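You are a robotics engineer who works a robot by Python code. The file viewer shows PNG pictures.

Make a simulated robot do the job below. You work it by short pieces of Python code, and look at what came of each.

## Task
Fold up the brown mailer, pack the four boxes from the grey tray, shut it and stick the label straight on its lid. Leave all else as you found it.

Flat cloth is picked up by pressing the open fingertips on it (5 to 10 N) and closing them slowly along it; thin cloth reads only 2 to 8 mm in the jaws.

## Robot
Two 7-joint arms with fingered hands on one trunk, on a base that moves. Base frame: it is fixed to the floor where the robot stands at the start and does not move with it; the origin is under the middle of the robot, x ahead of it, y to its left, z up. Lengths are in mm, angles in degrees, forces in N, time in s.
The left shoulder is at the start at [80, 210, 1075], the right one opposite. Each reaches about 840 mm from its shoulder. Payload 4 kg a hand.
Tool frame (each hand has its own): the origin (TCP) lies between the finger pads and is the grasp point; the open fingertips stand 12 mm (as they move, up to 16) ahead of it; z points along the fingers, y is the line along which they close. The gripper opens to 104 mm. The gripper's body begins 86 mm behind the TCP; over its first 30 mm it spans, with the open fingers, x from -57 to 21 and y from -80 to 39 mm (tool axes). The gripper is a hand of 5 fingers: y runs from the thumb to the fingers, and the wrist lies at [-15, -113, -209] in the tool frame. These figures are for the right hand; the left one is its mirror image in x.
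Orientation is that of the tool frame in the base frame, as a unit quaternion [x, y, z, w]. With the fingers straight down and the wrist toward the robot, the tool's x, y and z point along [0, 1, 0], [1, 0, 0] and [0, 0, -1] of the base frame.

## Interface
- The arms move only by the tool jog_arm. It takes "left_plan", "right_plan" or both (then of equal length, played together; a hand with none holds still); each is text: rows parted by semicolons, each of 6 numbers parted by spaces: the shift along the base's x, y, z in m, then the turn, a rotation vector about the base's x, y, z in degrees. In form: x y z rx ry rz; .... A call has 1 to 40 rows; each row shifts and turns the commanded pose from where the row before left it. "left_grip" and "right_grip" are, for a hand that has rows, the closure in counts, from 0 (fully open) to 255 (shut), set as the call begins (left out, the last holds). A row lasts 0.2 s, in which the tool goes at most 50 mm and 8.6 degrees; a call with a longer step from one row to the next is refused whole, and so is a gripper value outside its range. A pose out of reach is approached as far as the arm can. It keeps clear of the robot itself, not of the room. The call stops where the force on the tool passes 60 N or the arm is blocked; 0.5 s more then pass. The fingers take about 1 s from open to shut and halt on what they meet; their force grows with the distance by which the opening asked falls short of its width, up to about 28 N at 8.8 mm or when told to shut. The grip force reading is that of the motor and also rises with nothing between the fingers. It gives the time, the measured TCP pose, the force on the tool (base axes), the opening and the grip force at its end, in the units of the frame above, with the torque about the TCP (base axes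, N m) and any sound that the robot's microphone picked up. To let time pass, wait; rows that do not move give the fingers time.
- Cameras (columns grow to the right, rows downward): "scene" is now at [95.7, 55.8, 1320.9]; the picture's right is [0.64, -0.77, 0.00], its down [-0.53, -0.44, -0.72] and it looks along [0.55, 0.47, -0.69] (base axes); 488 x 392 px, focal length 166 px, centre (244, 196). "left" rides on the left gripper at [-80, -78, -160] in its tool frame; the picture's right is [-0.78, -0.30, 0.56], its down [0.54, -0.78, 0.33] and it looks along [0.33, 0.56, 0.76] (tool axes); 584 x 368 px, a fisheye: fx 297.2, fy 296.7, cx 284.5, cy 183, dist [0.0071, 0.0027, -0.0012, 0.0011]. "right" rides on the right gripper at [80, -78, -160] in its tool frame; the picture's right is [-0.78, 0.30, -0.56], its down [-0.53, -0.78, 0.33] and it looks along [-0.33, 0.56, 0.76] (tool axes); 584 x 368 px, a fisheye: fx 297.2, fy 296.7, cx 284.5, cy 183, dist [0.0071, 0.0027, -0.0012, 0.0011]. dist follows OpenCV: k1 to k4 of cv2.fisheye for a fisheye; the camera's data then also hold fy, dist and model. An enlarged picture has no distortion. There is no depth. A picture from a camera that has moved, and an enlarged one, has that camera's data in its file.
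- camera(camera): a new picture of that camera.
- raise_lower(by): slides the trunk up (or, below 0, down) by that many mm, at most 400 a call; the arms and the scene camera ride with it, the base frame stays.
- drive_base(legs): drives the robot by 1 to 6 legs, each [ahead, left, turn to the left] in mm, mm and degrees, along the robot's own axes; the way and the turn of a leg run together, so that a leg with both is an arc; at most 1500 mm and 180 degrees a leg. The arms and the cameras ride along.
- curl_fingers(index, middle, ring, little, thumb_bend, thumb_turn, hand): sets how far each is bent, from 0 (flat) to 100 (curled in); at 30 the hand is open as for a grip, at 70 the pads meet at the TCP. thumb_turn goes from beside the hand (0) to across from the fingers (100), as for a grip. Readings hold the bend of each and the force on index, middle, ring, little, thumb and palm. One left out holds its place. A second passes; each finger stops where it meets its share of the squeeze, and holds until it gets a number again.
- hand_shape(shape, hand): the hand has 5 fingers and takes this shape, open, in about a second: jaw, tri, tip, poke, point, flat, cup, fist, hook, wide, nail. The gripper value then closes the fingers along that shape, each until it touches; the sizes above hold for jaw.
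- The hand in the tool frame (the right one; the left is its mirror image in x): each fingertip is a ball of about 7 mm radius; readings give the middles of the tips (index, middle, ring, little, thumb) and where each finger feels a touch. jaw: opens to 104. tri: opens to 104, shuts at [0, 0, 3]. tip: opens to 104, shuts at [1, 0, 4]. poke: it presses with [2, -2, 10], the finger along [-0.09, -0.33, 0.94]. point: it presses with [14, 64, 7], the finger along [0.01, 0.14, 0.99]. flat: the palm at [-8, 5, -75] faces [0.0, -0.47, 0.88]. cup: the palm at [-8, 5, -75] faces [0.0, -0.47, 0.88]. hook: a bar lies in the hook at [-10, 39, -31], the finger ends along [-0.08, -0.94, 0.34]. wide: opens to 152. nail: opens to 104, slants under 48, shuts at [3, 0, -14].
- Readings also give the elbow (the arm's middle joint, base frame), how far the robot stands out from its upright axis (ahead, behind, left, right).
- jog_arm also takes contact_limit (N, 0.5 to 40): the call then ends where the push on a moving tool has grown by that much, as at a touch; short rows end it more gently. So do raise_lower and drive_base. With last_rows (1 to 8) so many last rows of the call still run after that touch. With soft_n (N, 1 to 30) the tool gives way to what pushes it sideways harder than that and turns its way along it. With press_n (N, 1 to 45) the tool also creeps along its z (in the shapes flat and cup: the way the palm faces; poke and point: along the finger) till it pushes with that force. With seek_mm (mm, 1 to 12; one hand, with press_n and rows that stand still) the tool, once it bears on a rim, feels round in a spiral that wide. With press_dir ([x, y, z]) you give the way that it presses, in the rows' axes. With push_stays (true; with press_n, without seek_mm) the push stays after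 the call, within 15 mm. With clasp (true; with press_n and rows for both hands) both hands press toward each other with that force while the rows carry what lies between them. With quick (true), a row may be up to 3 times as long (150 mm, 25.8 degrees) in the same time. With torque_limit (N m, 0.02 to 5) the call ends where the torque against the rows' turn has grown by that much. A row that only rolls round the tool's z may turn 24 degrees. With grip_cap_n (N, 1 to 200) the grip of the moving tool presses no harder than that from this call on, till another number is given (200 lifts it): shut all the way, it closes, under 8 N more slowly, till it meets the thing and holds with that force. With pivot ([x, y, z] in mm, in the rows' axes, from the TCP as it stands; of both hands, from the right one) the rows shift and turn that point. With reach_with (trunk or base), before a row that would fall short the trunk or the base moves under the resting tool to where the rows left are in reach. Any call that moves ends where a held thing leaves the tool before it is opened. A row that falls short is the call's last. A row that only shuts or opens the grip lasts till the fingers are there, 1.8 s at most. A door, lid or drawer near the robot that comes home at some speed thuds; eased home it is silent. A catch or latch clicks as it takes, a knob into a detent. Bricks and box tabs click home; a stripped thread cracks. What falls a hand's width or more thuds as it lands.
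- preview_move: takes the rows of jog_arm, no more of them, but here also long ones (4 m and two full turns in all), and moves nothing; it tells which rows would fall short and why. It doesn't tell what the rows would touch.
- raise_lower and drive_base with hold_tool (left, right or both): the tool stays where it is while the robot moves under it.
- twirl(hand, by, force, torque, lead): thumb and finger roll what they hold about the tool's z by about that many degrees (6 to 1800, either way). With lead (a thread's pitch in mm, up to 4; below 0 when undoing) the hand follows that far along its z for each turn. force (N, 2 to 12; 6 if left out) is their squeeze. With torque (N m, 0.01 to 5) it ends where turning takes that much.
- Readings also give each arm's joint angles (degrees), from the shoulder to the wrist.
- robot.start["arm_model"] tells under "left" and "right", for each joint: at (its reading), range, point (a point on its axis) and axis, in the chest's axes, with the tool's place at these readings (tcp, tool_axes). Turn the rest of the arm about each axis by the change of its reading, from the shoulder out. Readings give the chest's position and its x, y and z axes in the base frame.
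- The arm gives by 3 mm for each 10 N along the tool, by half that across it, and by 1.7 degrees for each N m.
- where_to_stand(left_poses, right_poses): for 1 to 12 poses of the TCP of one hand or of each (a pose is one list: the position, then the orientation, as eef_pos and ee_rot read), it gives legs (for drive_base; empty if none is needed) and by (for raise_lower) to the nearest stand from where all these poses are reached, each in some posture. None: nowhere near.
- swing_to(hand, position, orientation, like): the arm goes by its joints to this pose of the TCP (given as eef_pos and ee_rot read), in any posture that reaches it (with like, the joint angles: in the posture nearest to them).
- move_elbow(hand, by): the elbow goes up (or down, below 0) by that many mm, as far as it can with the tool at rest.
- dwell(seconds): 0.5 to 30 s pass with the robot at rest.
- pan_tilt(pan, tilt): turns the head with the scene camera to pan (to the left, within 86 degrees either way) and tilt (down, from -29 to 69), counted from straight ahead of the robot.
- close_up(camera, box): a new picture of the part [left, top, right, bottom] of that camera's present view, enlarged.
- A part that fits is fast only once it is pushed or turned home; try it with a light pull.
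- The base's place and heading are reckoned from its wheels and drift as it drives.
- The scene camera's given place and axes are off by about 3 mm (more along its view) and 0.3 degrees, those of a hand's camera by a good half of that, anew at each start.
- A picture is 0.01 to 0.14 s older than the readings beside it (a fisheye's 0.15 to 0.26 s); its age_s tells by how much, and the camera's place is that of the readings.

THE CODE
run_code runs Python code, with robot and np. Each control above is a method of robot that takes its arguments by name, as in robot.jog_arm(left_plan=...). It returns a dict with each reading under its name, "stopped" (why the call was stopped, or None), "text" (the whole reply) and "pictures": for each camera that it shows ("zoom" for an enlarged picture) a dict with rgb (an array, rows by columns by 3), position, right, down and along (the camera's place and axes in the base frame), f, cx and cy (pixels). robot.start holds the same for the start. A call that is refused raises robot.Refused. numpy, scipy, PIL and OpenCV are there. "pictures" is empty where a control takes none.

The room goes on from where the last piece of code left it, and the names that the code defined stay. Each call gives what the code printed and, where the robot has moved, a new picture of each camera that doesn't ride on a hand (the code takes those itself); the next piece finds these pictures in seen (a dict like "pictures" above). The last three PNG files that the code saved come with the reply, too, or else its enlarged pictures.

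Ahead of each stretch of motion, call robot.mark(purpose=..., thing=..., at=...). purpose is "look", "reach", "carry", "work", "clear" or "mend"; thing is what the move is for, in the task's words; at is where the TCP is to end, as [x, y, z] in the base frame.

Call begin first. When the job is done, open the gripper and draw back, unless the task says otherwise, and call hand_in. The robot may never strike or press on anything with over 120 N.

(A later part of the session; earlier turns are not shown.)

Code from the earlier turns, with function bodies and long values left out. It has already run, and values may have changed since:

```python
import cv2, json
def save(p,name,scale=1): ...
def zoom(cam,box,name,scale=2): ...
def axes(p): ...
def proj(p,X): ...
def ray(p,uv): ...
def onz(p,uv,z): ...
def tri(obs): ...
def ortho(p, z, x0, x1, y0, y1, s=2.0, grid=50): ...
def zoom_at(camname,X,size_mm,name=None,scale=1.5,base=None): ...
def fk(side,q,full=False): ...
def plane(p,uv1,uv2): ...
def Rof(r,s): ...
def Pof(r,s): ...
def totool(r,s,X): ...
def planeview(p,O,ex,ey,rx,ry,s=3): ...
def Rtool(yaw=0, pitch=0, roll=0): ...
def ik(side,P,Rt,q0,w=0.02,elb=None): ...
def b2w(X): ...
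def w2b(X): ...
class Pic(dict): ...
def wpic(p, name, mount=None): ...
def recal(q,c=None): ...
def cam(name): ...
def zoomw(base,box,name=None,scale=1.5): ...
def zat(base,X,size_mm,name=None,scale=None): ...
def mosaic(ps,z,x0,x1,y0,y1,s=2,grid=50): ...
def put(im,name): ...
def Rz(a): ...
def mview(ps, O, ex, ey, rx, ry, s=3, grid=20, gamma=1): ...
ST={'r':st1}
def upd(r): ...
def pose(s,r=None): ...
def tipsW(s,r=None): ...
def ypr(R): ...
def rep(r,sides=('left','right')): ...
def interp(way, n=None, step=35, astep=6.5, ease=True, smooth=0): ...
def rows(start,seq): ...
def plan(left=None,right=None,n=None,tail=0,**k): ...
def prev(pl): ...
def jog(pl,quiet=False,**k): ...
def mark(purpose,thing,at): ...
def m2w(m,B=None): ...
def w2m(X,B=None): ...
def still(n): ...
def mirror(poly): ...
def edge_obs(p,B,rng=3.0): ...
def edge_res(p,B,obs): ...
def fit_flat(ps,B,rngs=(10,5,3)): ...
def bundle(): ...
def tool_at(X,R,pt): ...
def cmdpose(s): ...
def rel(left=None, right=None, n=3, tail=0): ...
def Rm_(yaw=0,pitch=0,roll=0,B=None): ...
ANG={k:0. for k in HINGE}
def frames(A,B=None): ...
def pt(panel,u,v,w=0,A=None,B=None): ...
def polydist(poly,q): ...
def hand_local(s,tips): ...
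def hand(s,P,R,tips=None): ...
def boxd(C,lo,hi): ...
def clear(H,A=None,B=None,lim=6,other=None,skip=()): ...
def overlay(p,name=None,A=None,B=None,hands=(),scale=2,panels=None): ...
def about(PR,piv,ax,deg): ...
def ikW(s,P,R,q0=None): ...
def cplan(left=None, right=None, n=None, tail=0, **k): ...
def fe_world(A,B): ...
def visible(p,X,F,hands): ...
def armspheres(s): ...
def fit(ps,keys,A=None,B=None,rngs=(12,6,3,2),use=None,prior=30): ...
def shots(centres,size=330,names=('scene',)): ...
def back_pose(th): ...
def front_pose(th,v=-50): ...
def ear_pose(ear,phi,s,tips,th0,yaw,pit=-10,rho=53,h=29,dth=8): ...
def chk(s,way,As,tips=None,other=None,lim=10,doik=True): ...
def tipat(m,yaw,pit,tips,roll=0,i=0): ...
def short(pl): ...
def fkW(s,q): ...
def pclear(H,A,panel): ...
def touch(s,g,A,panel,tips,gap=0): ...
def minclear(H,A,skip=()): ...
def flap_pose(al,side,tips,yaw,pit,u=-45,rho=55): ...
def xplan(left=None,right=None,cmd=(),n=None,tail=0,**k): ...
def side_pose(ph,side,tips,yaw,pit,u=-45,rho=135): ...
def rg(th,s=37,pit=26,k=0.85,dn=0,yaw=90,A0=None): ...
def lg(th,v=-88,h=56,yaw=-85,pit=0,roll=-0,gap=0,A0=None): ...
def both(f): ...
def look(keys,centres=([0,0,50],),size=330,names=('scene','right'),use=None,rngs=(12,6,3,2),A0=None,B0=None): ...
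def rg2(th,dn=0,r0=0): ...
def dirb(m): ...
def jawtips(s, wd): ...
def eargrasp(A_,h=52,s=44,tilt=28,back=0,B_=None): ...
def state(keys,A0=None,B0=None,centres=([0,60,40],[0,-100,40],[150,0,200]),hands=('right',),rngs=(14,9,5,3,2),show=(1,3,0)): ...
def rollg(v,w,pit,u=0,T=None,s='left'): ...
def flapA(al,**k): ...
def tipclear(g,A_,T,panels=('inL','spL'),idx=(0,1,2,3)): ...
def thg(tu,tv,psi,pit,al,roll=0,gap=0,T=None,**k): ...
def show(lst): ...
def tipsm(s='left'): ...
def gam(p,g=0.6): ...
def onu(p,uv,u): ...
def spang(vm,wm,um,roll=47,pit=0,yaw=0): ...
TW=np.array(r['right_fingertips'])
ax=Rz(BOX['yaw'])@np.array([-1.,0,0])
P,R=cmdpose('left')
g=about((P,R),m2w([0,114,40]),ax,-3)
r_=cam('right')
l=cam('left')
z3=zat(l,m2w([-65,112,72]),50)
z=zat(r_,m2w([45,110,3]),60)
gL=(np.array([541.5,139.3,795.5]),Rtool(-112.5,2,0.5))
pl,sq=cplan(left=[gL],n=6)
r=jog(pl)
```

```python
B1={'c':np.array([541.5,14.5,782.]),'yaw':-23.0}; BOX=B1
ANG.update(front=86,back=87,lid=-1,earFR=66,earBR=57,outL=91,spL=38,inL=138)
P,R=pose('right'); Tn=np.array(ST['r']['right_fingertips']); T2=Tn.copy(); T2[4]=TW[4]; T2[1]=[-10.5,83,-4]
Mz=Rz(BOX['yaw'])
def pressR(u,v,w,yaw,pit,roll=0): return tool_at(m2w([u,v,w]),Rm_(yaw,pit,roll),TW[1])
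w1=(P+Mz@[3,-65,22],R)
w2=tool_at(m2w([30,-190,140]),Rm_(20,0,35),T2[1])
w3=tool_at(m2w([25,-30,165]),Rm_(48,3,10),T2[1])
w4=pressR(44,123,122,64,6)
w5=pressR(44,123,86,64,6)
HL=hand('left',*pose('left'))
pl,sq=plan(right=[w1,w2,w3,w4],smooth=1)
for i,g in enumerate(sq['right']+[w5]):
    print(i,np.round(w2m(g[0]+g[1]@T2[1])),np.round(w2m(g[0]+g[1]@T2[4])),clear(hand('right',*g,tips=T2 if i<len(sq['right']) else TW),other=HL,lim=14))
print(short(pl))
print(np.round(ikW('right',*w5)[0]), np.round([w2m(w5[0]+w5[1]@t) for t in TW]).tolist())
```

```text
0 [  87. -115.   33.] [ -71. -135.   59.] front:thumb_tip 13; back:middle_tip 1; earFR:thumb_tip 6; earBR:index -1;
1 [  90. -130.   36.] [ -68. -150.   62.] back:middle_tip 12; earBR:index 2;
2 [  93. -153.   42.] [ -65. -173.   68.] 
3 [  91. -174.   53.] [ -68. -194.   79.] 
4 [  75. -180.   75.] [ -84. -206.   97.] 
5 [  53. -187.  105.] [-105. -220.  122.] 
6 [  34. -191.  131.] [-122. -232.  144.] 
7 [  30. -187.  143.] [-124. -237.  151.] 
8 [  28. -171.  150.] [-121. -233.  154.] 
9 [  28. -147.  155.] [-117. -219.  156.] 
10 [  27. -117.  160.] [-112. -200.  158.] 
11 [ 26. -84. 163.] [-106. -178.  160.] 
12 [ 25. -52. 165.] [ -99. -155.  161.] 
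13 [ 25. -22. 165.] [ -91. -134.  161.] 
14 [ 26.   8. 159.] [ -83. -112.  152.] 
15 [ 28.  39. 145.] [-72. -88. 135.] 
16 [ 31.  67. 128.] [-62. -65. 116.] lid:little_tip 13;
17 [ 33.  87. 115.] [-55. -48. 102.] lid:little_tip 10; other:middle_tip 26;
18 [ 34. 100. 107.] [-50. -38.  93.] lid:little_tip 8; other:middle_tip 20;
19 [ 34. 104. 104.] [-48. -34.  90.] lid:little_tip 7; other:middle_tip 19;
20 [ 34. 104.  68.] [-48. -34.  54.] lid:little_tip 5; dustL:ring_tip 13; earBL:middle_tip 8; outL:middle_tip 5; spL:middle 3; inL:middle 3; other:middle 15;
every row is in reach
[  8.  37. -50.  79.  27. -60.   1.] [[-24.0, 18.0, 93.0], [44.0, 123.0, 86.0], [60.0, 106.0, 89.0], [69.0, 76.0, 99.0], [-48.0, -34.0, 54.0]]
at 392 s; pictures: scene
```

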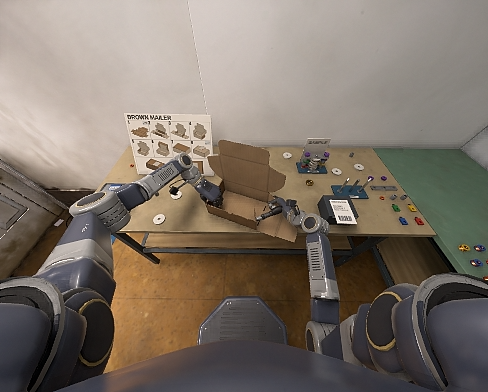

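```python
w4=pressR(42,123,104,61,6)
mark('reach','top of the left wall of the mailer',w4[0])
r=upd(robot.curl_fingers(hand='right',index=100,middle=0,ring=0,little=0,thumb_bend=11,thumb_turn=100)); rep(r); tipsm('right')
P,R=pose('right'); T2=TW.copy()
w1=(P+Mz@[0,-62,22],R)
w2=tool_at(m2w([45,-195,145]),Rm_(20,0,35),T2[1])
w3=tool_at(m2w([32,-20,170]),Rm_(48,3,10),T2[1])
w4a=pressR(40,105,135,60,6)
pl,sq=plan(right=[w1,w2,w3,w4a,w4],smooth=1)
for i,g in enumerate(sq['right']):
    print(i,np.round(w2m(g[0]+g[1]@T2[1])),np.round(w2m(g[0]+g[1]@T2[4])),clear(hand('right',*g,tips=T2),other=HL,lim=10))
s_=short(pl); print(s_)
if 'every row' in s_:
    r=jog(pl); rep(r,['left']); tipsm('right'); tipsm('left')
    ps,A,B=state(['x','y','yaw','front','back','lid','earFR','earBR'],hands=('right','left'),show=(0,3,1))
```

```text
t 393.4 stopped: None
  left P [541.8 139.4 797. ] ypr [-112.7   -1.     0.1] F [-0.1  1.   0.3] T [-0.   -0.01 -0.02] w 11.1 ff [5.5, 3.4, 0.3, 0.4, 9.8, 0.1] q [  24.   68.  -89.   41.  111.  -80. -103.] elb [ 327.  343. 1086.]
  right P [500.6 -91.4 827. ] ypr [-20.   -7.8  51.8] F [ 0.2  0.2 -0.2] T [-0.    0.01 -0.02] w 71.9 ff [0.0, 0.0, 0.0, 0.1, 0.1, 0.0] q [ 34.   1. -28.  96.  42. -55.  18.] elb [  61. -212.  896.]
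   left_mean force : [-0.3, 0.93, 0.01]
   left_touch : [[-6.9, 6.8, 2.0], [10.9, 5.1, 2.7], None, [41.8, 3.5, -12.2], [-1.5, -2.6, 0.4]]
   right_mean force : [0.3, -0.5, 0.08]
right tips m [[8.0, -155.0, 86.0], [111.0, -118.0, 40.0], [106.0, -136.0, 25.0], [87.0, -162.0, 19.0], [-68.0, -130.0, 53.0]] touch []
0 [ 113. -123.   41.] [ -71. -134.   59.] earFR:thumb_tip 5; earBR:index -2;
1 [ 115. -137.   44.] [ -69. -147.   62.] earBR:index -2;
2 [ 117. -158.   50.] [ -67. -168.   68.] 
3 [ 114. -179.   59.] [ -70. -189.   78.] 
4 [  98. -186.   81.] [ -86. -204.   94.] 
5 [  73. -193.  109.] [-110. -220.  116.] 
6 [  52. -197.  134.] [-129. -234.  135.] 
7 [  45. -193.  147.] [-134. -241.  143.] 
8 [  43. -177.  154.] [-132. -238.  144.] 
9 [  41. -152.  159.] [-128. -227.  146.] 
10 [  39. -121.  164.] [-124. -209.  147.] 
11 [ 36. -87. 167.] [-118. -188.  148.] 
12 [ 34. -52. 169.] [-111. -165.  149.] 
13 [ 32. -20. 170.] [-104. -144.  150.] 
14 [ 33.  13. 168.] [ -95. -119.  144.] 
15 [ 37.  50. 160.] [-83. -89. 133.] 
16 [ 40.  84. 147.] [-71. -62. 117.] 
17 [ 40. 106. 134.] [-63. -45. 102.] 
18 [ 41. 116. 119.] [-60. -35.  87.] other:middle 28;
19 [ 42. 121. 108.] [-59. -31.  75.] other:middle 23;
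20 [ 42. 123. 104.] [-59. -29.  72.] other:middle 21;
every row is in reach
t 398.2 stopped: None
  right P [538.8  57.  853.4] ypr [38.1  6.  -0.1] F [-0.   0.1  0. ] T [ 0.03 -0.01  0.01] w 71.5 ff [0.0, 0.1, 0.0, 0.1, 0.1, 0.1] q [  3.  35. -43.  83.  21. -65.   4.] elb [ 238. -230.  941.]
   left_touch : [[-6.5, 5.6, 2.3], [11.3, 6.4, 4.2], [26.8, 5.3, 0.5], None, [-2.3, -3.0, 2.1]]
   right joints allow a turn about the tool's z of : [140.0, -110.0]
t 398.2 stopped: None
  left P [541.8 139.6 796.7] ypr [-112.7   -1.     0.1] F [-0.3 -0.5  0.6] T [-0.04  0.01 -0.04] w 10.3 ff [6.6, 3.6, 1.4, 0.1, 11.5, 0.1] q [  24.   68.  -89.   41.  111.  -80. -103.] elb [ 323.  344. 1086.]
   left_touch : [[-6.5, 5.6, 2.3], [11.3, 6.4, 4.2], [26.8, 5.3, 0.5], None, [-2.3, -3.0, 2.1]]
   right joints allow a turn about the tool's z of : [140.0, -110.0]
right tips m [[-31.0, 31.0, 129.0], [40.0, 123.0, 103.0], [56.0, 106.0, 105.0], [63.0, 76.0, 116.0], [-50.0, -28.0, 69.0]] touch []
left tips m [[-55.0, 104.0, 11.0], [-38.0, 104.0, 10.0], [-22.0, 106.0, 14.0], [-7.0, 106.0, 27.0], [-51.0, 124.0, 13.0]] touch [[-55.0, 110.0, 12.0], [-37.0, 109.0, 10.0], [-22.0, 110.0, 14.0], None, [-51.0, 118.0, 13.0]]
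fit: c [544.2  15.6 782. ] yaw -20.74 {'front': 87.6, 'back': 90.0, 'lid': 0.2, 'earFR': 76.9, 'earBR': 57.5} med 0.30 {'front': 78, 'tuck': 40, 'dustL': 31, 'earFL': 7, 'outL': 27, 'inL': 7, 'base': 18, 'dustR': 25, 'earFR': 15, 'earBR': 18, 'outR': 16, 'inR': 11}
L base:middle_tip 3; earFL:thumb_tip 1; earBL:little_tip 6; outL:thumb_tip -2; spL:palm 5; inL:ring_tip -3; table:middle_tip 5; | R lid:little_tip 4; dustL:ring_tip 11;
at 398 s; pictures: scene, a.png, b.png, c.png
```

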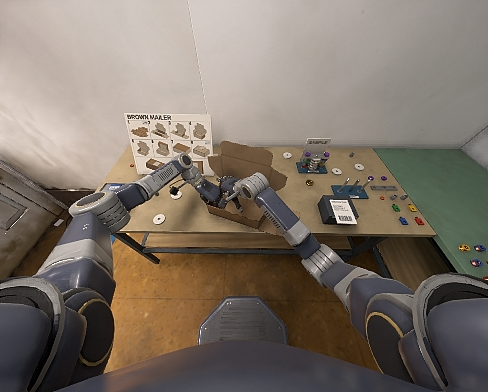

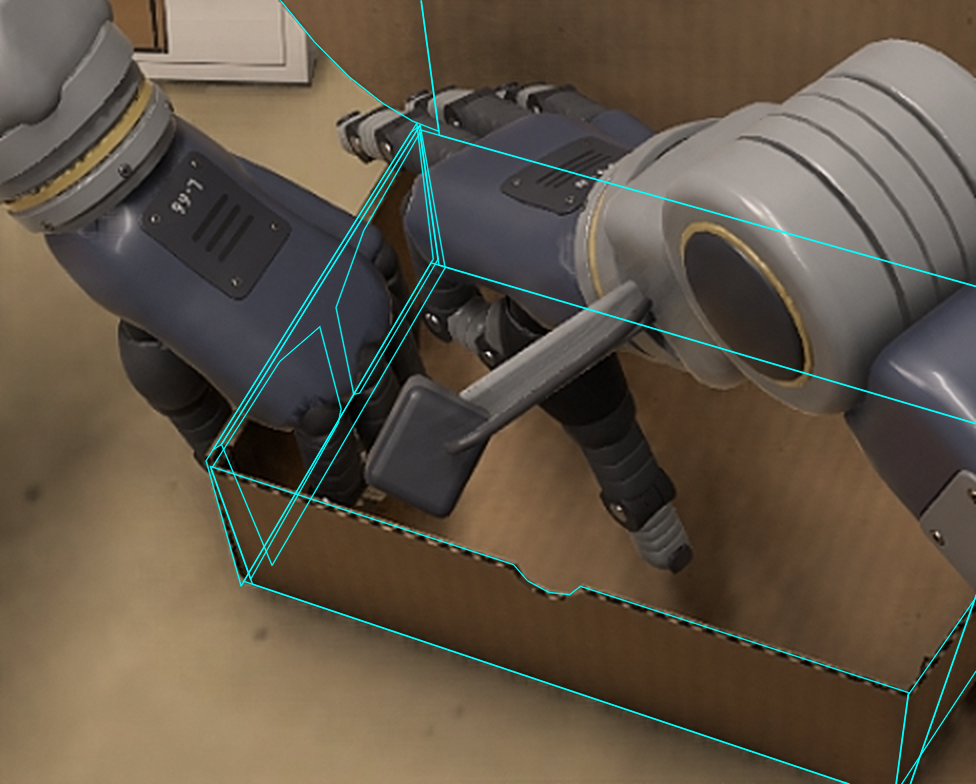

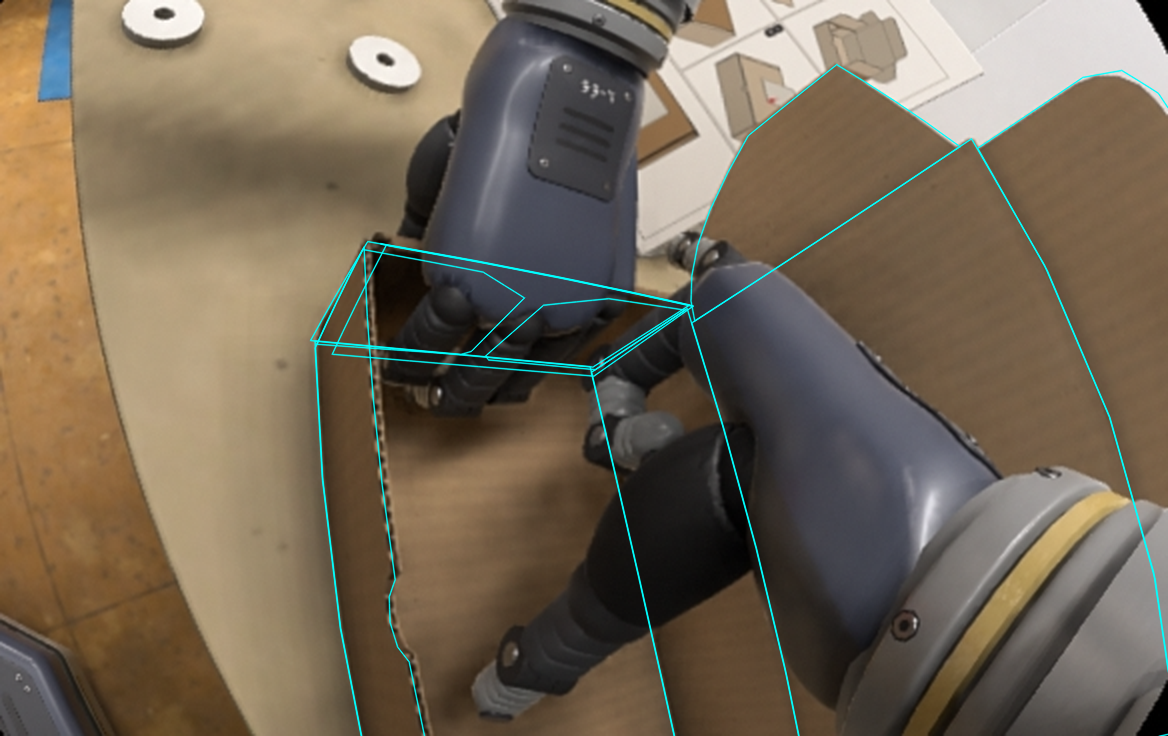

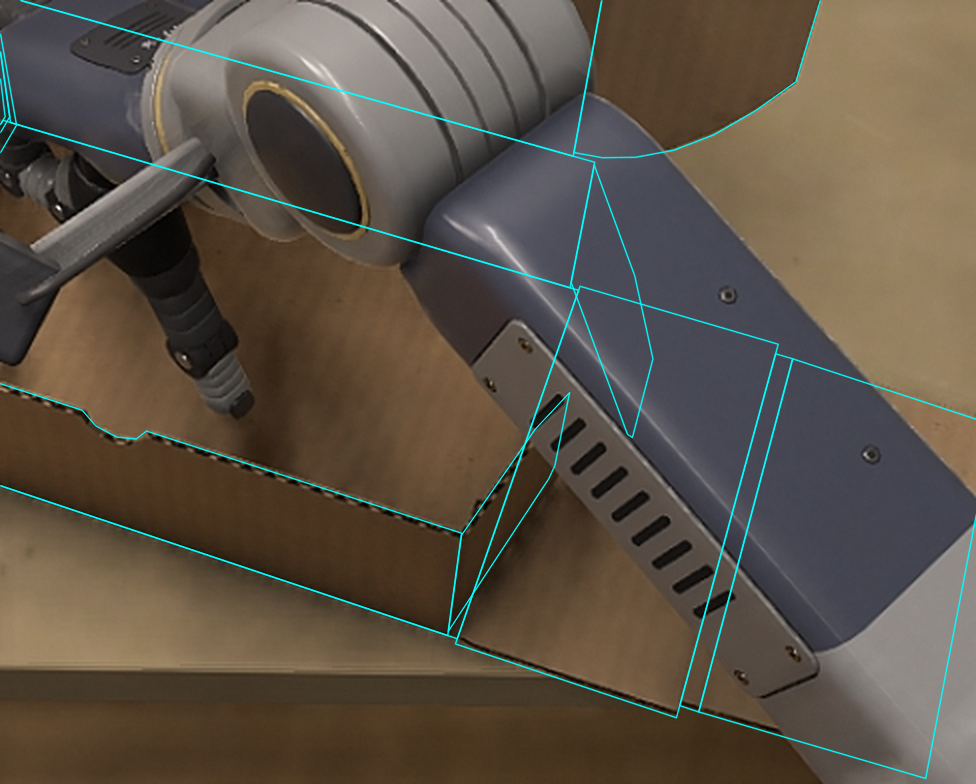

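```python
BOX=B; ANG.update(A); Mz=Rz(BOX['yaw'])
P,R=pose('right'); Tn=np.array(ST['r']['right_fingertips']); print(np.round(w2m(P+R@Tn[1]),1))
g=tool_at(m2w([40,124,88]),R,Tn[1])
mark('work','top of the left wall of the mailer',g[0]+[0,0,-6])
pl,sq=plan(right=[g],n=3,tail=8)
r=jog(pl,press_n=22,press_dir=[0,0,-1]); rep(r,['left']); tipsm('right'); tipsm('left')
l=cam('left'); z3=zat(l,m2w([-65,112,72]),50); put(cv2.resize(gam(z3,0.55),None,fx=1.5,fy=1.5,interpolation=cv2.INTER_CUBIC),'b.png')
r_=cam('right'); z=zat(r_,m2w([0,110,45]),190); put(cv2.resize(gam(z,0.5),None,fx=1.5,fy=1.5,interpolation=cv2.INTER_CUBIC),'a.png')
```

```text
[ 42.9 119.5 102.8]
t 400.9 stopped: None
  right P [540.3  64.1 810.9] ypr [38.1  9.9 -0.5] F [-4.   0.  14.3] T [ 0.72 -1.45  0.09] w 71.8 ff [0.0, 13.5, 6.8, 0.0, 0.0, 0.1] q [  3.  29. -44.  79.  18. -53.   2.] elb [ 211. -229.  927.]
   left_mean force : [2.32, 0.07, -0.07]
   left_touch : [[-6.0, 5.9, 2.7], [11.8, 5.2, 4.2], [26.9, 3.8, -0.4], None, [-0.8, -2.6, 0.8]]
   right_mean force : [-2.57, -1.87, 12.93]
   right_touch : [None, [-10.9, 103.4, -31.0], [-31.5, 106.3, -29.9], None, None]
   right joints allow a turn about the tool's z of : [130.0, -100.0]
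t 400.9 stopped: None
  left P [541.2 139.7 795.9] ypr [-112.5   -1.     0.3] F [ 2.  -2.1  0.1] T [-0.06 -0.01  0.  ] w 10.1 ff [7.1, 3.2, 0.8, 0.0, 10.7, 0.1] q [  24.   68.  -89.   40.  111.  -80. -103.] elb [ 327.  343. 1086.]
   left_mean force : [2.32, 0.07, -0.07]
   left_touch : [[-6.0, 5.9, 2.7], [11.8, 5.2, 4.2], [26.9, 3.8, -0.4], None, [-0.8, -2.6, 0.8]]
   right_mean force : [-2.57, -1.87, 12.93]
   right_touch : [None, [-10.9, 103.4, -31.0], [-31.5, 106.3, -29.9], None, None]
   right joints allow a turn about the tool's z of : [130.0, -100.0]
right tips m [[-35.0, 34.0, 85.0], [42.0, 130.0, 75.0], [56.0, 109.0, 78.0], [60.0, 76.0, 78.0], [-54.0, -20.0, 22.0]] touch [None, [38.0, 121.0, 77.0], [57.0, 113.0, 77.0], None, None]
left tips m [[-53.0, 104.0, 10.0], [-36.0, 104.0, 9.0], [-20.0, 104.0, 13.0], [-5.0, 104.0, 26.0], [-49.0, 124.0, 12.0]] touch [[-53.0, 109.0, 11.0], [-35.0, 109.0, 10.0], [-20.0, 110.0, 14.0], None, [-47.0, 118.0, 13.0]]
at 401 s; pictures: scene, b.png, a.png
```

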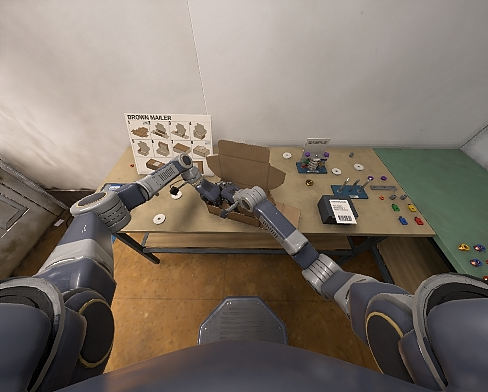

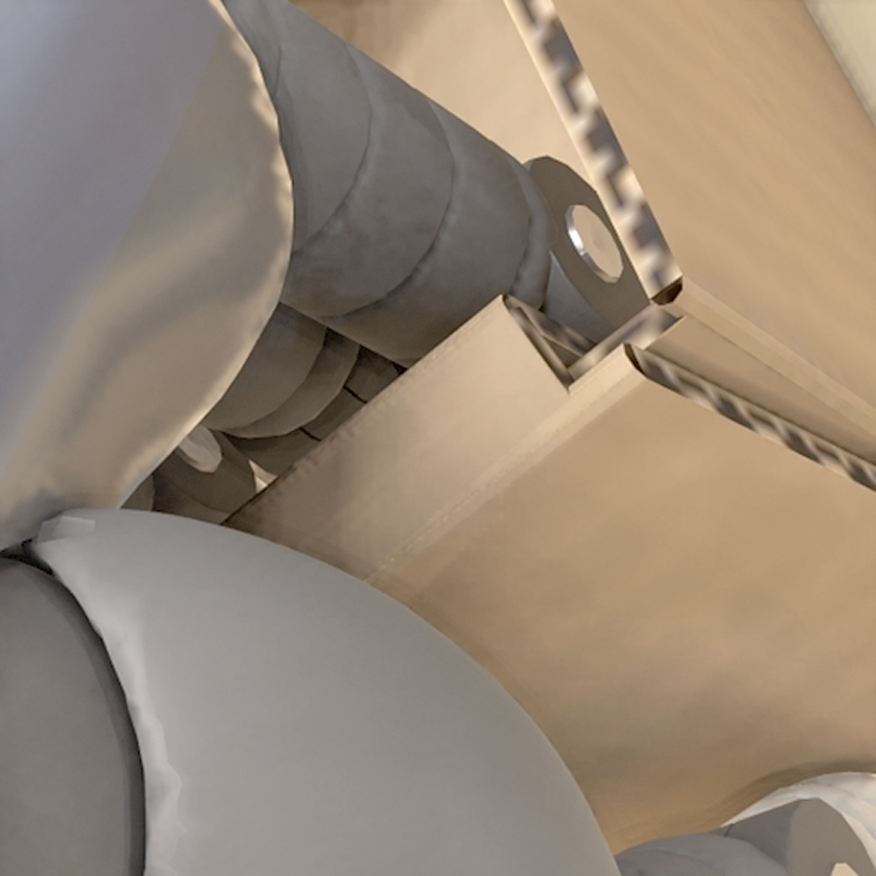

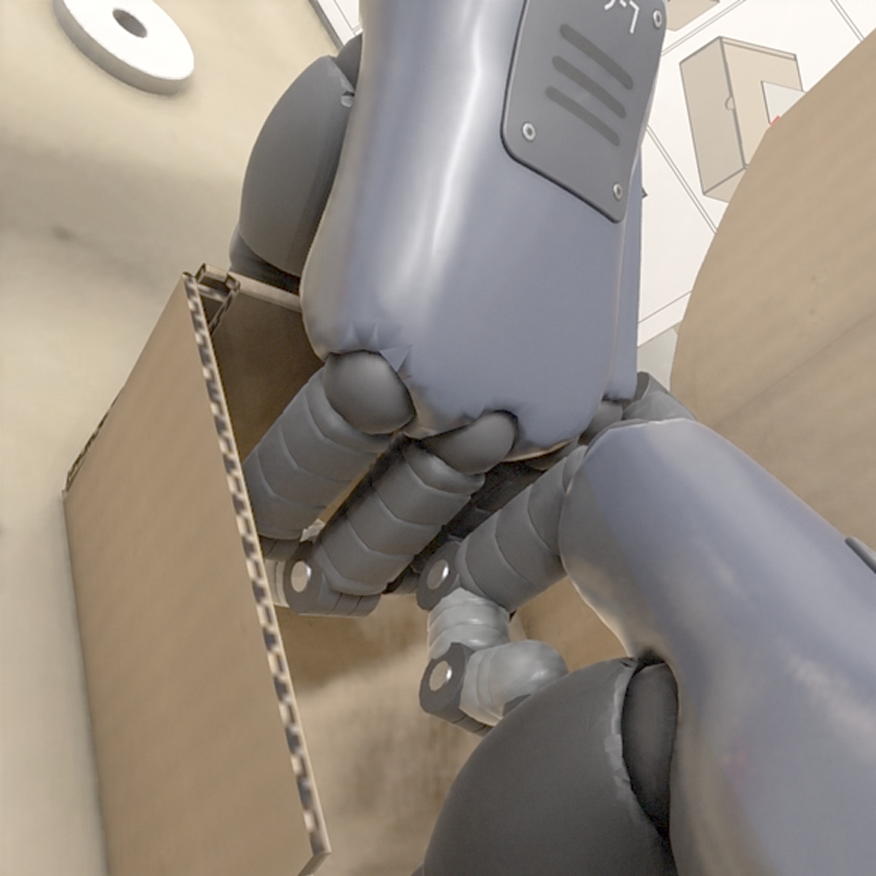

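```python
r=ST['r']; print(r['right_fingertips'],r['right_bend'])
z3=zat(l,m2w([-72,114,76]),24); put(cv2.resize(gam(z3,0.8),None,fx=1.7,fy=1.7,interpolation=cv2.INTER_CUBIC),'a.png')
print(z3['f'],z3['rgb'].shape)
s=cam('scene'); z2=zat(s,m2w([25,100,60]),200); put(cv2.resize(gam(z2,0.6),None,fx=2,fy=2,interpolation=cv2.INTER_CUBIC),'b.png')
z=zat(r_,m2w([-68,114,70]),45); put(cv2.resize(gam(z,0.6),None,fx=1.7,fy=1.7,interpolation=cv2.INTER_CUBIC),'c.png')
```

```text
[[6.6, -5.7, -58.2], [-9.8, 112.0, -27.0], [-32.6, 102.7, -31.4], [-53.4, 76.5, -36.3], [-4.7, -72.5, -5.1]] [100.0, 0.0, 0.0, 0.0, 14.0, 99.0]
2178.6 (584, 584, 3)
at 401 s; pictures: a.png, b.png, c.png
```

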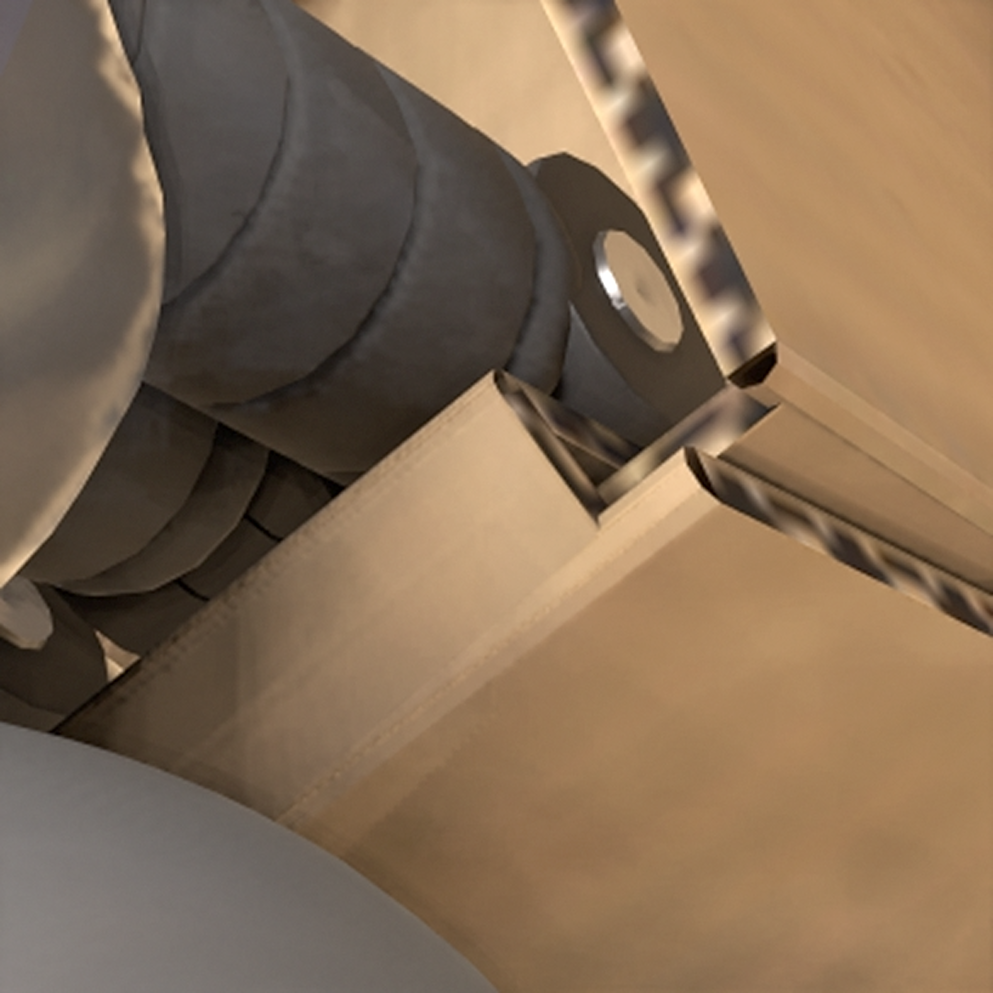

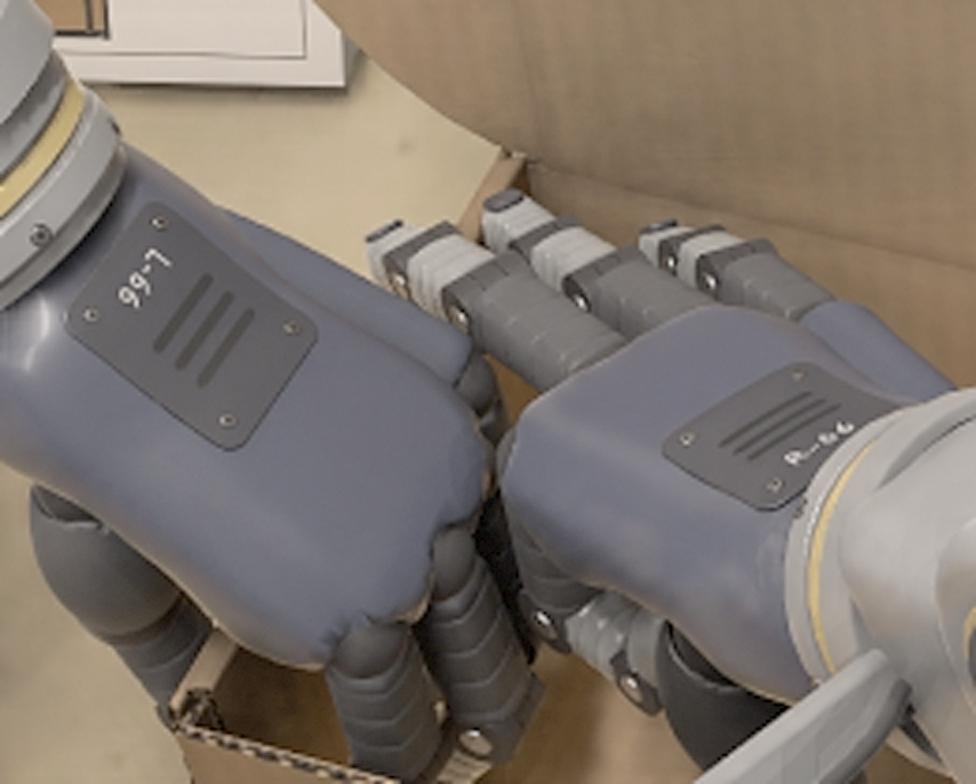

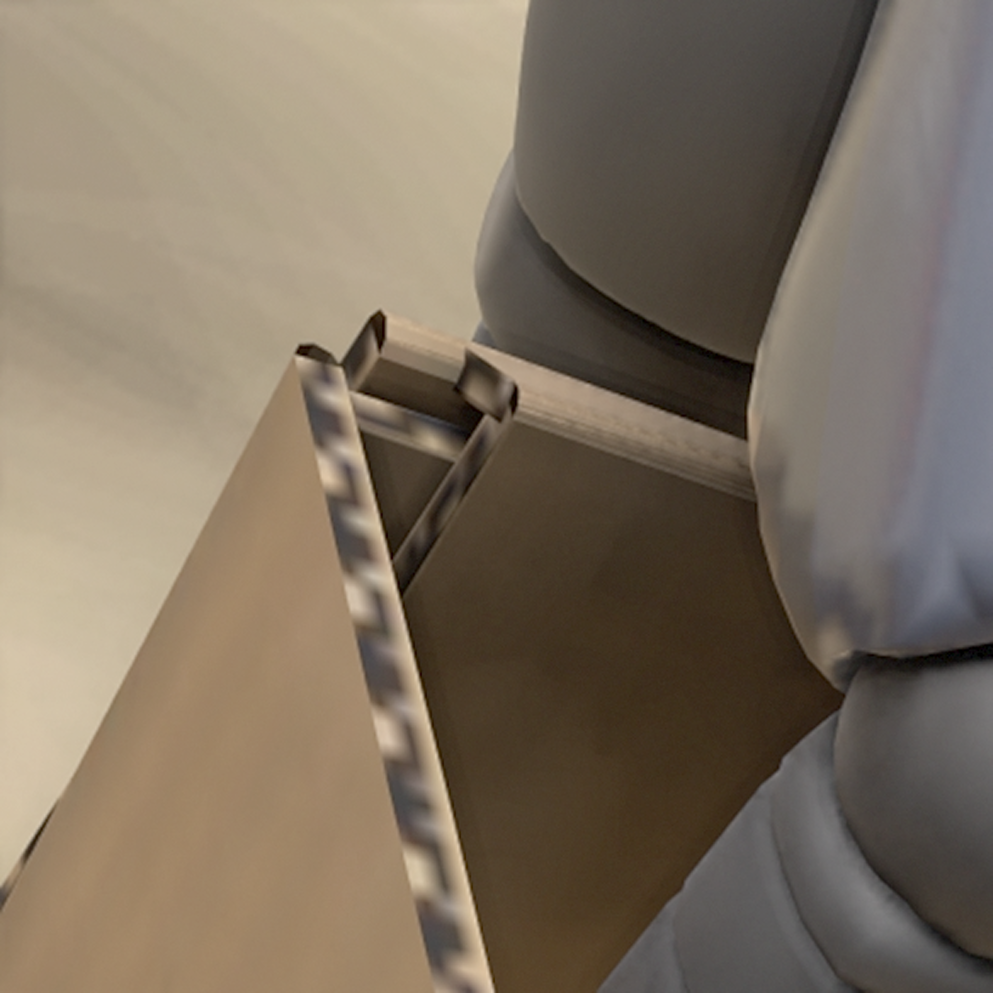

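```python
for a,b in (((497,385),(470,347)),):
    pass
X1,e1=tri([(z3,np.array([497,385])/1.7),(z,np.array([517,388])/1.7)]); X0,e0=tri([(z3,np.array([598,522])/1.7),(z,np.array([470,347])/1.7)])
print(np.round(w2m(X1),1),e1,np.round(w2m(X0),1),e0)
d=w2m(X1)-w2m(X0); print(d,np.degrees(np.arctan2(-d[1],d[2])))
for p,u1,u0 in ((z3,(497,385),(598,522)),(z,(517,388),(470,347))):
    a=onu(p,np.array(u1)/1.7,-73.5); b=onu(p,np.array(u0)/1.7,-73.5); d=a-b; print(np.round(a,1),np.round(b,1),np.round(d,1),np.degrees(np.arctan2(-d[1],d[2])))
print(robot.start['text'][:1500])
```

```text
[-74.3 112.2  79.2] [0.715 0.715] [-74.4 117.4  76.2] [0.849 0.849]
[ 0.116 -5.237  2.983] 60.335786699797936
[-73.5 109.9  76. ] [-73.5 115.   72.4] [ 0.  -5.   3.6] 54.287461556599375
[-73.5 112.4  79.2] [-73.5 117.7  76.3] [ 0.  -5.2  2.9] 60.744351423308004
time_s: 0.0
left_eef_pos: [382.3, 459.3, 971.6]
left_ee_rot: [0.707, 0.707, -0.002, 0.001]
left_contact_force: [0.7, -0.3, -0.3]
left_torque: [0.01, 0.02, 0.02]
left_grip_width: 103.7
left_grip_force: 0.0
left_shape: jaw
left_bend: [30.0, 30.0, 30.0, 30.0, 30.0, 97.0]
left_finger forces: [0.0, 0.0, 0.1, 0.0, 0.0, 0.0]
left_fingertips: [[-6.1, 58.5, 3.2], [10.6, 59.9, 3.4], [28.4, 60.4, -0.6], [43.0, 57.3, -19.0], [0.1, -59.0, 1.4]]
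left_joint angles: [75.0, 60.5, -25.1, 103.5, 60.8, -115.3, -7.4]
left_elbow: [138.6, 455.0, 910.5]
right_eef_pos: [421.4, 76.1, 1000.0]
right_ee_rot: [0.707, 0.707, -0.002, -0.001]
right_contact_force: [-0.2, -0.3, 0.0]
right_torque: [0.03, -0.01, 0.0]
right_grip_width: 103.7
right_grip_force: 0.1
right_shape: jaw
right_bend: [30.0, 30.0, 30.0, 30.0, 30.0, 97.0]
right_finger forces: [0.1, 0.1, 0.0, 0.1, 0.0, 0.1]
right_fingertips: [[5.6, 58.4, 2.1], [-10.7, 59.3, 4.2], [-28.1, 59.2, -0.5], [-43.4, 56.8, -18.6], [-0.7, -58.7, 2.1]]
right_joint angles: [-67.3, 66.5, 22.2, 95.1, -56.7, -115.3, 7.6]
right_elbow: [177.5, 38.4, 939.0]
trunk travel left (down, up): [-450.0, 390.0]
robot x, y, heading: [1.2, -2.6, 0.1]
stands out: [497.0, 270.0, 528.0, 293.0]
chest position: [1.8, 2.4, 1075.6]
chest axes: [[1.0, 0.0, -0.0018], [0.0, 1.0, -0.0021], [0.0018, 0.0021, 1.0]]
head pan, tilt: [40.0, 43.5]
at 401 s; pictures: none, as the robot has not moved
```

```python
mark('work','left inner wall of the mailer',pose('left')[0]+[0,0,-2])
r=jog({'left_plan':still(6)},press_n=14,press_dir=[0,0,-1],push_stays=True); rep(r,['right']); tipsm('right'); tipsm('left')
l=cam('left'); z3=zat(l,m2w([-72,114,76]),24); put(cv2.resize(gam(z3,0.8),None,fx=1.7,fy=1.7,interpolation=cv2.INTER_CUBIC),'a.png')
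r_=cam('right'); z=zat(r_,m2w([-68,114,70]),45); put(cv2.resize(gam(z,0.6),None,fx=1.7,fy=1.7,interpolation=cv2.INTER_CUBIC),'c.png')
```

```text
t 402.6 stopped: None
  left P [541.7 138.2 792.9] ypr [-112.7   -0.8    0.4] F [ 1.4  0.1 14.3] T [-0.07  0.04  0.02] w 11.0 ff [12.2, 8.5, 0.8, 0.0, 14.6, 0.0] q [  23.   68.  -88.   39.  111.  -80. -104.] elb [ 326.  341. 1082.]
   left_mean force : [1.5, 1.47, 11.72]
   left_still pressing with : 14
   left_touch : [[-8.0, 6.9, 5.3], [9.6, 5.8, 6.8], [26.8, 4.6, 0.1], None, [-1.3, -4.9, 0.8]]
   right_mean force : [-3.69, -3.27, 14.79]
   right_touch : [None, [-13.4, 101.0, -27.1], [-31.4, 107.0, -27.0], None, None]
   left joints allow a turn about the tool's z of : [30.0, -60.0]
t 402.6 stopped: None
  right P [540.3  63.1 813. ] ypr [37.9 10.5 -0.8] F [-4.6 -0.4 17.3] T [ 0.7  -1.75  0.01] w 71.9 ff [0.1, 8.4, 13.7, 0.0, 0.0, 0.0] q [  3.  29. -44.  79.  17. -52.   2.] elb [ 211. -229.  927.]
   left_mean force : [1.5, 1.47, 11.72]
   left_still pressing with : 14
   left_touch : [[-8.0, 6.9, 5.3], [9.6, 5.8, 6.8], [26.8, 4.6, 0.1], None, [-1.3, -4.9, 0.8]]
   right_mean force : [-3.69, -3.27, 14.79]
   right_touch : [None, [-13.4, 101.0, -27.1], [-31.4, 107.0, -27.0], None, None]
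   left joints allow a turn about the tool's z of : [30.0, -60.0]
right tips m [[-35.0, 33.0, 87.0], [41.0, 126.0, 74.0], [57.0, 106.0, 77.0], [60.0, 74.0, 81.0], [-54.0, -21.0, 23.0]] touch [None, [40.0, 117.0, 76.0], [58.0, 113.0, 77.0], None, None]
left tips m [[-52.0, 104.0, 8.0], [-34.0, 104.0, 8.0], [-19.0, 103.0, 10.0], [-4.0, 102.0, 24.0], [-47.0, 123.0, 10.0]] touch [[-54.0, 107.0, 5.0], [-36.0, 108.0, 4.0], [-19.0, 108.0, 11.0], None, [-47.0, 119.0, 10.0]]
at 403 s; pictures: scene, a.png, c.png
```

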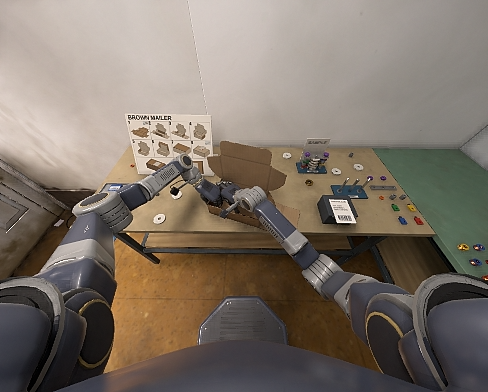

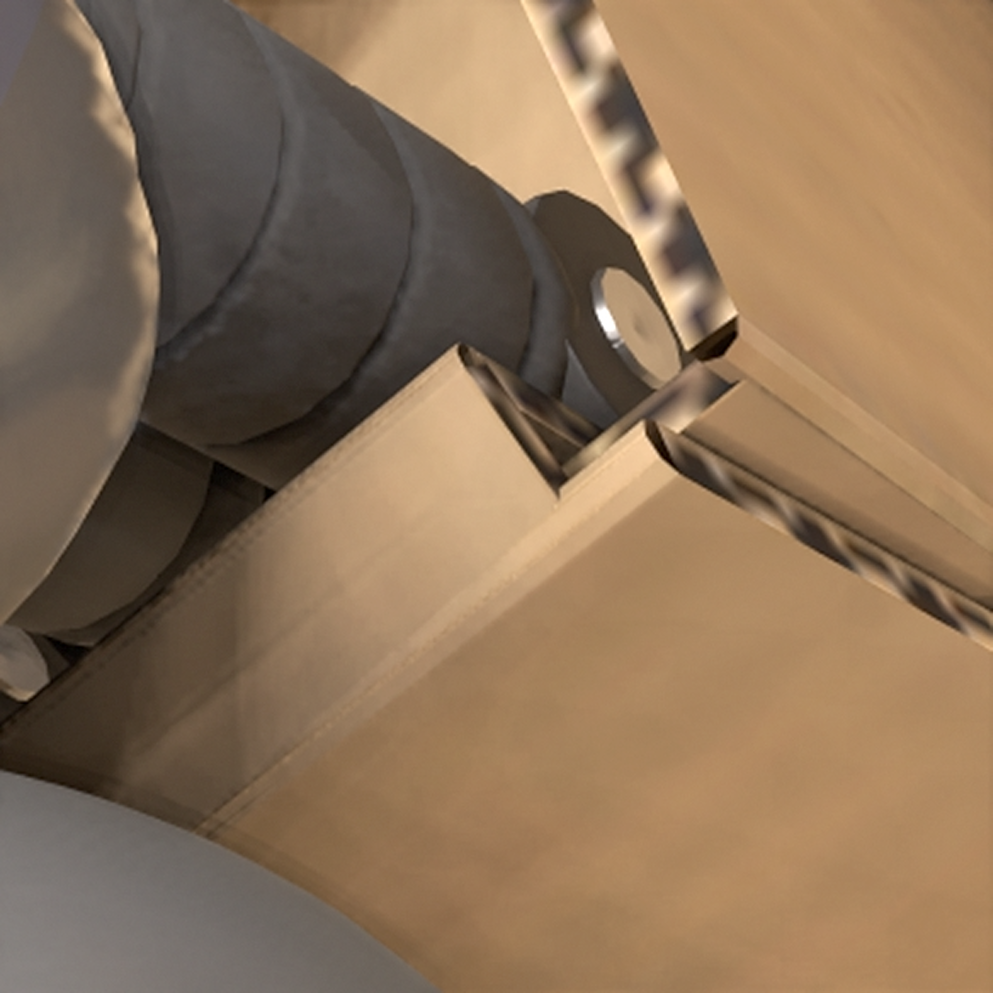

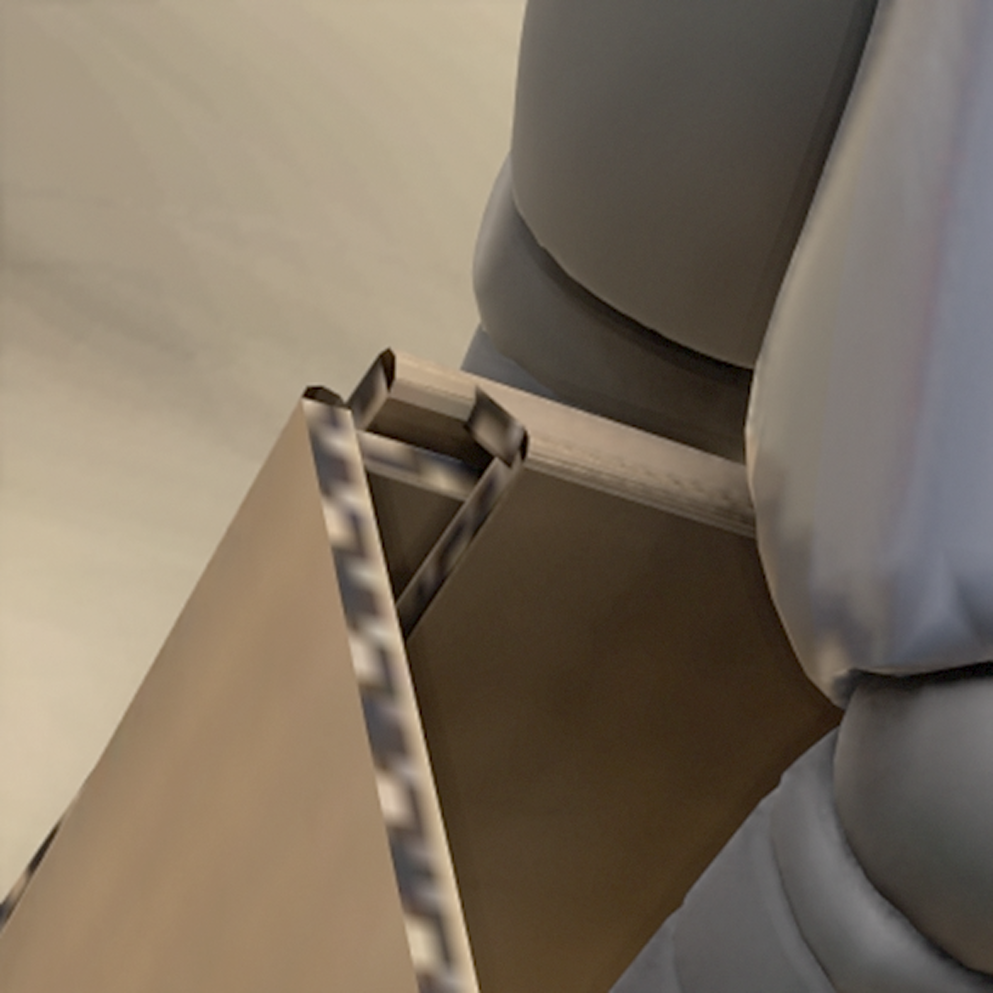

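```python
P,R=pose('right'); print(np.round(w2m(P)))
g=(m2w([-5,30,104]),Rm_(62,10,0))
mark('reach','top of the left wall of the mailer',m2w([36,113,92]))
pl,sq=cplan(right=[g],n=6)
r=jog(pl)
r=upd(robot.hand_shape(shape='poke',hand='right')); rep(r); tipsm('right'); tipsm('left'); print(r['right_fingertips'],r['right_bend'])
POKE=np.array(r['right_fingertips'])
ps,A,B=state(['x','y','yaw','front','back','lid','earFR','earBR'],A0={**ANG,'spL':55,'inL':124},hands=('right','left'),show=(0,3))
```

```text
[-20.  43.  31.]
t 405.0 stopped: None
  right P [549.5  46.7 884. ] ypr [41.2  9.3 -0.8] F [-1.6  0.3 -0.5] T [-0.05 -0.03  0.06] w 71.9 ff [0.1, 0.0, 0.1, 1.1, 0.0, 0.0] q [  6.  36. -41.  85.  26. -66.  -2.] elb [ 241. -239.  943.]
   left_still pressing with : 14
   left_touch : [[-7.4, 7.7, 5.9], [8.5, 6.4, 7.2], [25.9, 3.3, 1.0], None, [-0.6, -4.1, 0.8]]
   right_touch : [None, None, None, [-58.1, 85.8, -43.2], None]
   right joints allow a turn about the tool's z of : [160.0, -120.0]
t 406.6 stopped: None
  left P [541.7 138.  793.3] ypr [-112.9   -0.8    0. ] F [-1.3  0.1 13.9] T [-0.1   0.06 -0.06] w 10.1 ff [15.6, 10.4, 0.9, 0.1, 13.6, 0.0] q [  24.   68.  -88.   39.  111.  -80. -104.] elb [ 325.  339. 1081.]
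  right P [549.7  46.4 884.2] ypr [41.   9.4 -0.7] F [0.1 0.9 0.2] T [-0.01  0.04 -0.02] w 0.1 ff [0.1, 0.1, 0.0, 0.0, 0.0, 0.0] q [  6.  36. -41.  85.  26. -66.  -2.] elb [ 241. -239.  943.]
   left_still pressing with : 14
   left_touch : [[-6.6, 8.1, 5.7], [8.7, 5.6, 7.6], [27.5, 3.5, 0.0], None, [-1.0, -4.2, 1.4]]
right tips m [[-6.0, 35.0, 99.0], [-3.0, 18.0, 143.0], [9.0, 6.0, 150.0], [18.0, -3.0, 156.0], [-18.0, 31.0, 139.0]] touch []
left tips m [[-51.0, 104.0, 8.0], [-34.0, 104.0, 8.0], [-19.0, 103.0, 11.0], [-4.0, 102.0, 24.0], [-47.0, 123.0, 11.0]] touch [[-53.0, 106.0, 5.0], [-37.0, 108.0, 4.0], [-18.0, 109.0, 11.0], None, [-46.0, 118.0, 10.0]]
[[2.3, 3.4, 3.8], [-9.2, -3.3, -42.0], [-25.2, -7.1, -49.4], [-37.9, -9.4, -55.1], [10.8, 0.5, -36.9]] [69.0, 90.0, 91.0, 92.0, 100.0, 93.0]
fit: c [546.   13.9 782. ] yaw -20.07 {'front': 86.9, 'back': 90.2, 'lid': -1.7, 'earFR': 76.1, 'earBR': 53.8} med 0.35 {'front': 91, 'tuck': 44, 'dustL': 37, 'earFL': 6, 'outL': 25, 'inL': 21, 'base': 27, 'dustR': 12, 'earFR': 39, 'earBR': 23, 'outR': 18, 'inR': 13}
L base:middle_tip 1; earFL:thumb_tip 1; earBL:little_tip 7; outL:thumb_tip -3; spL:palm 3; inL:index_tip -2; table:middle_tip 2; | R
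at 407 s; pictures: scene, a.png, b.png
```

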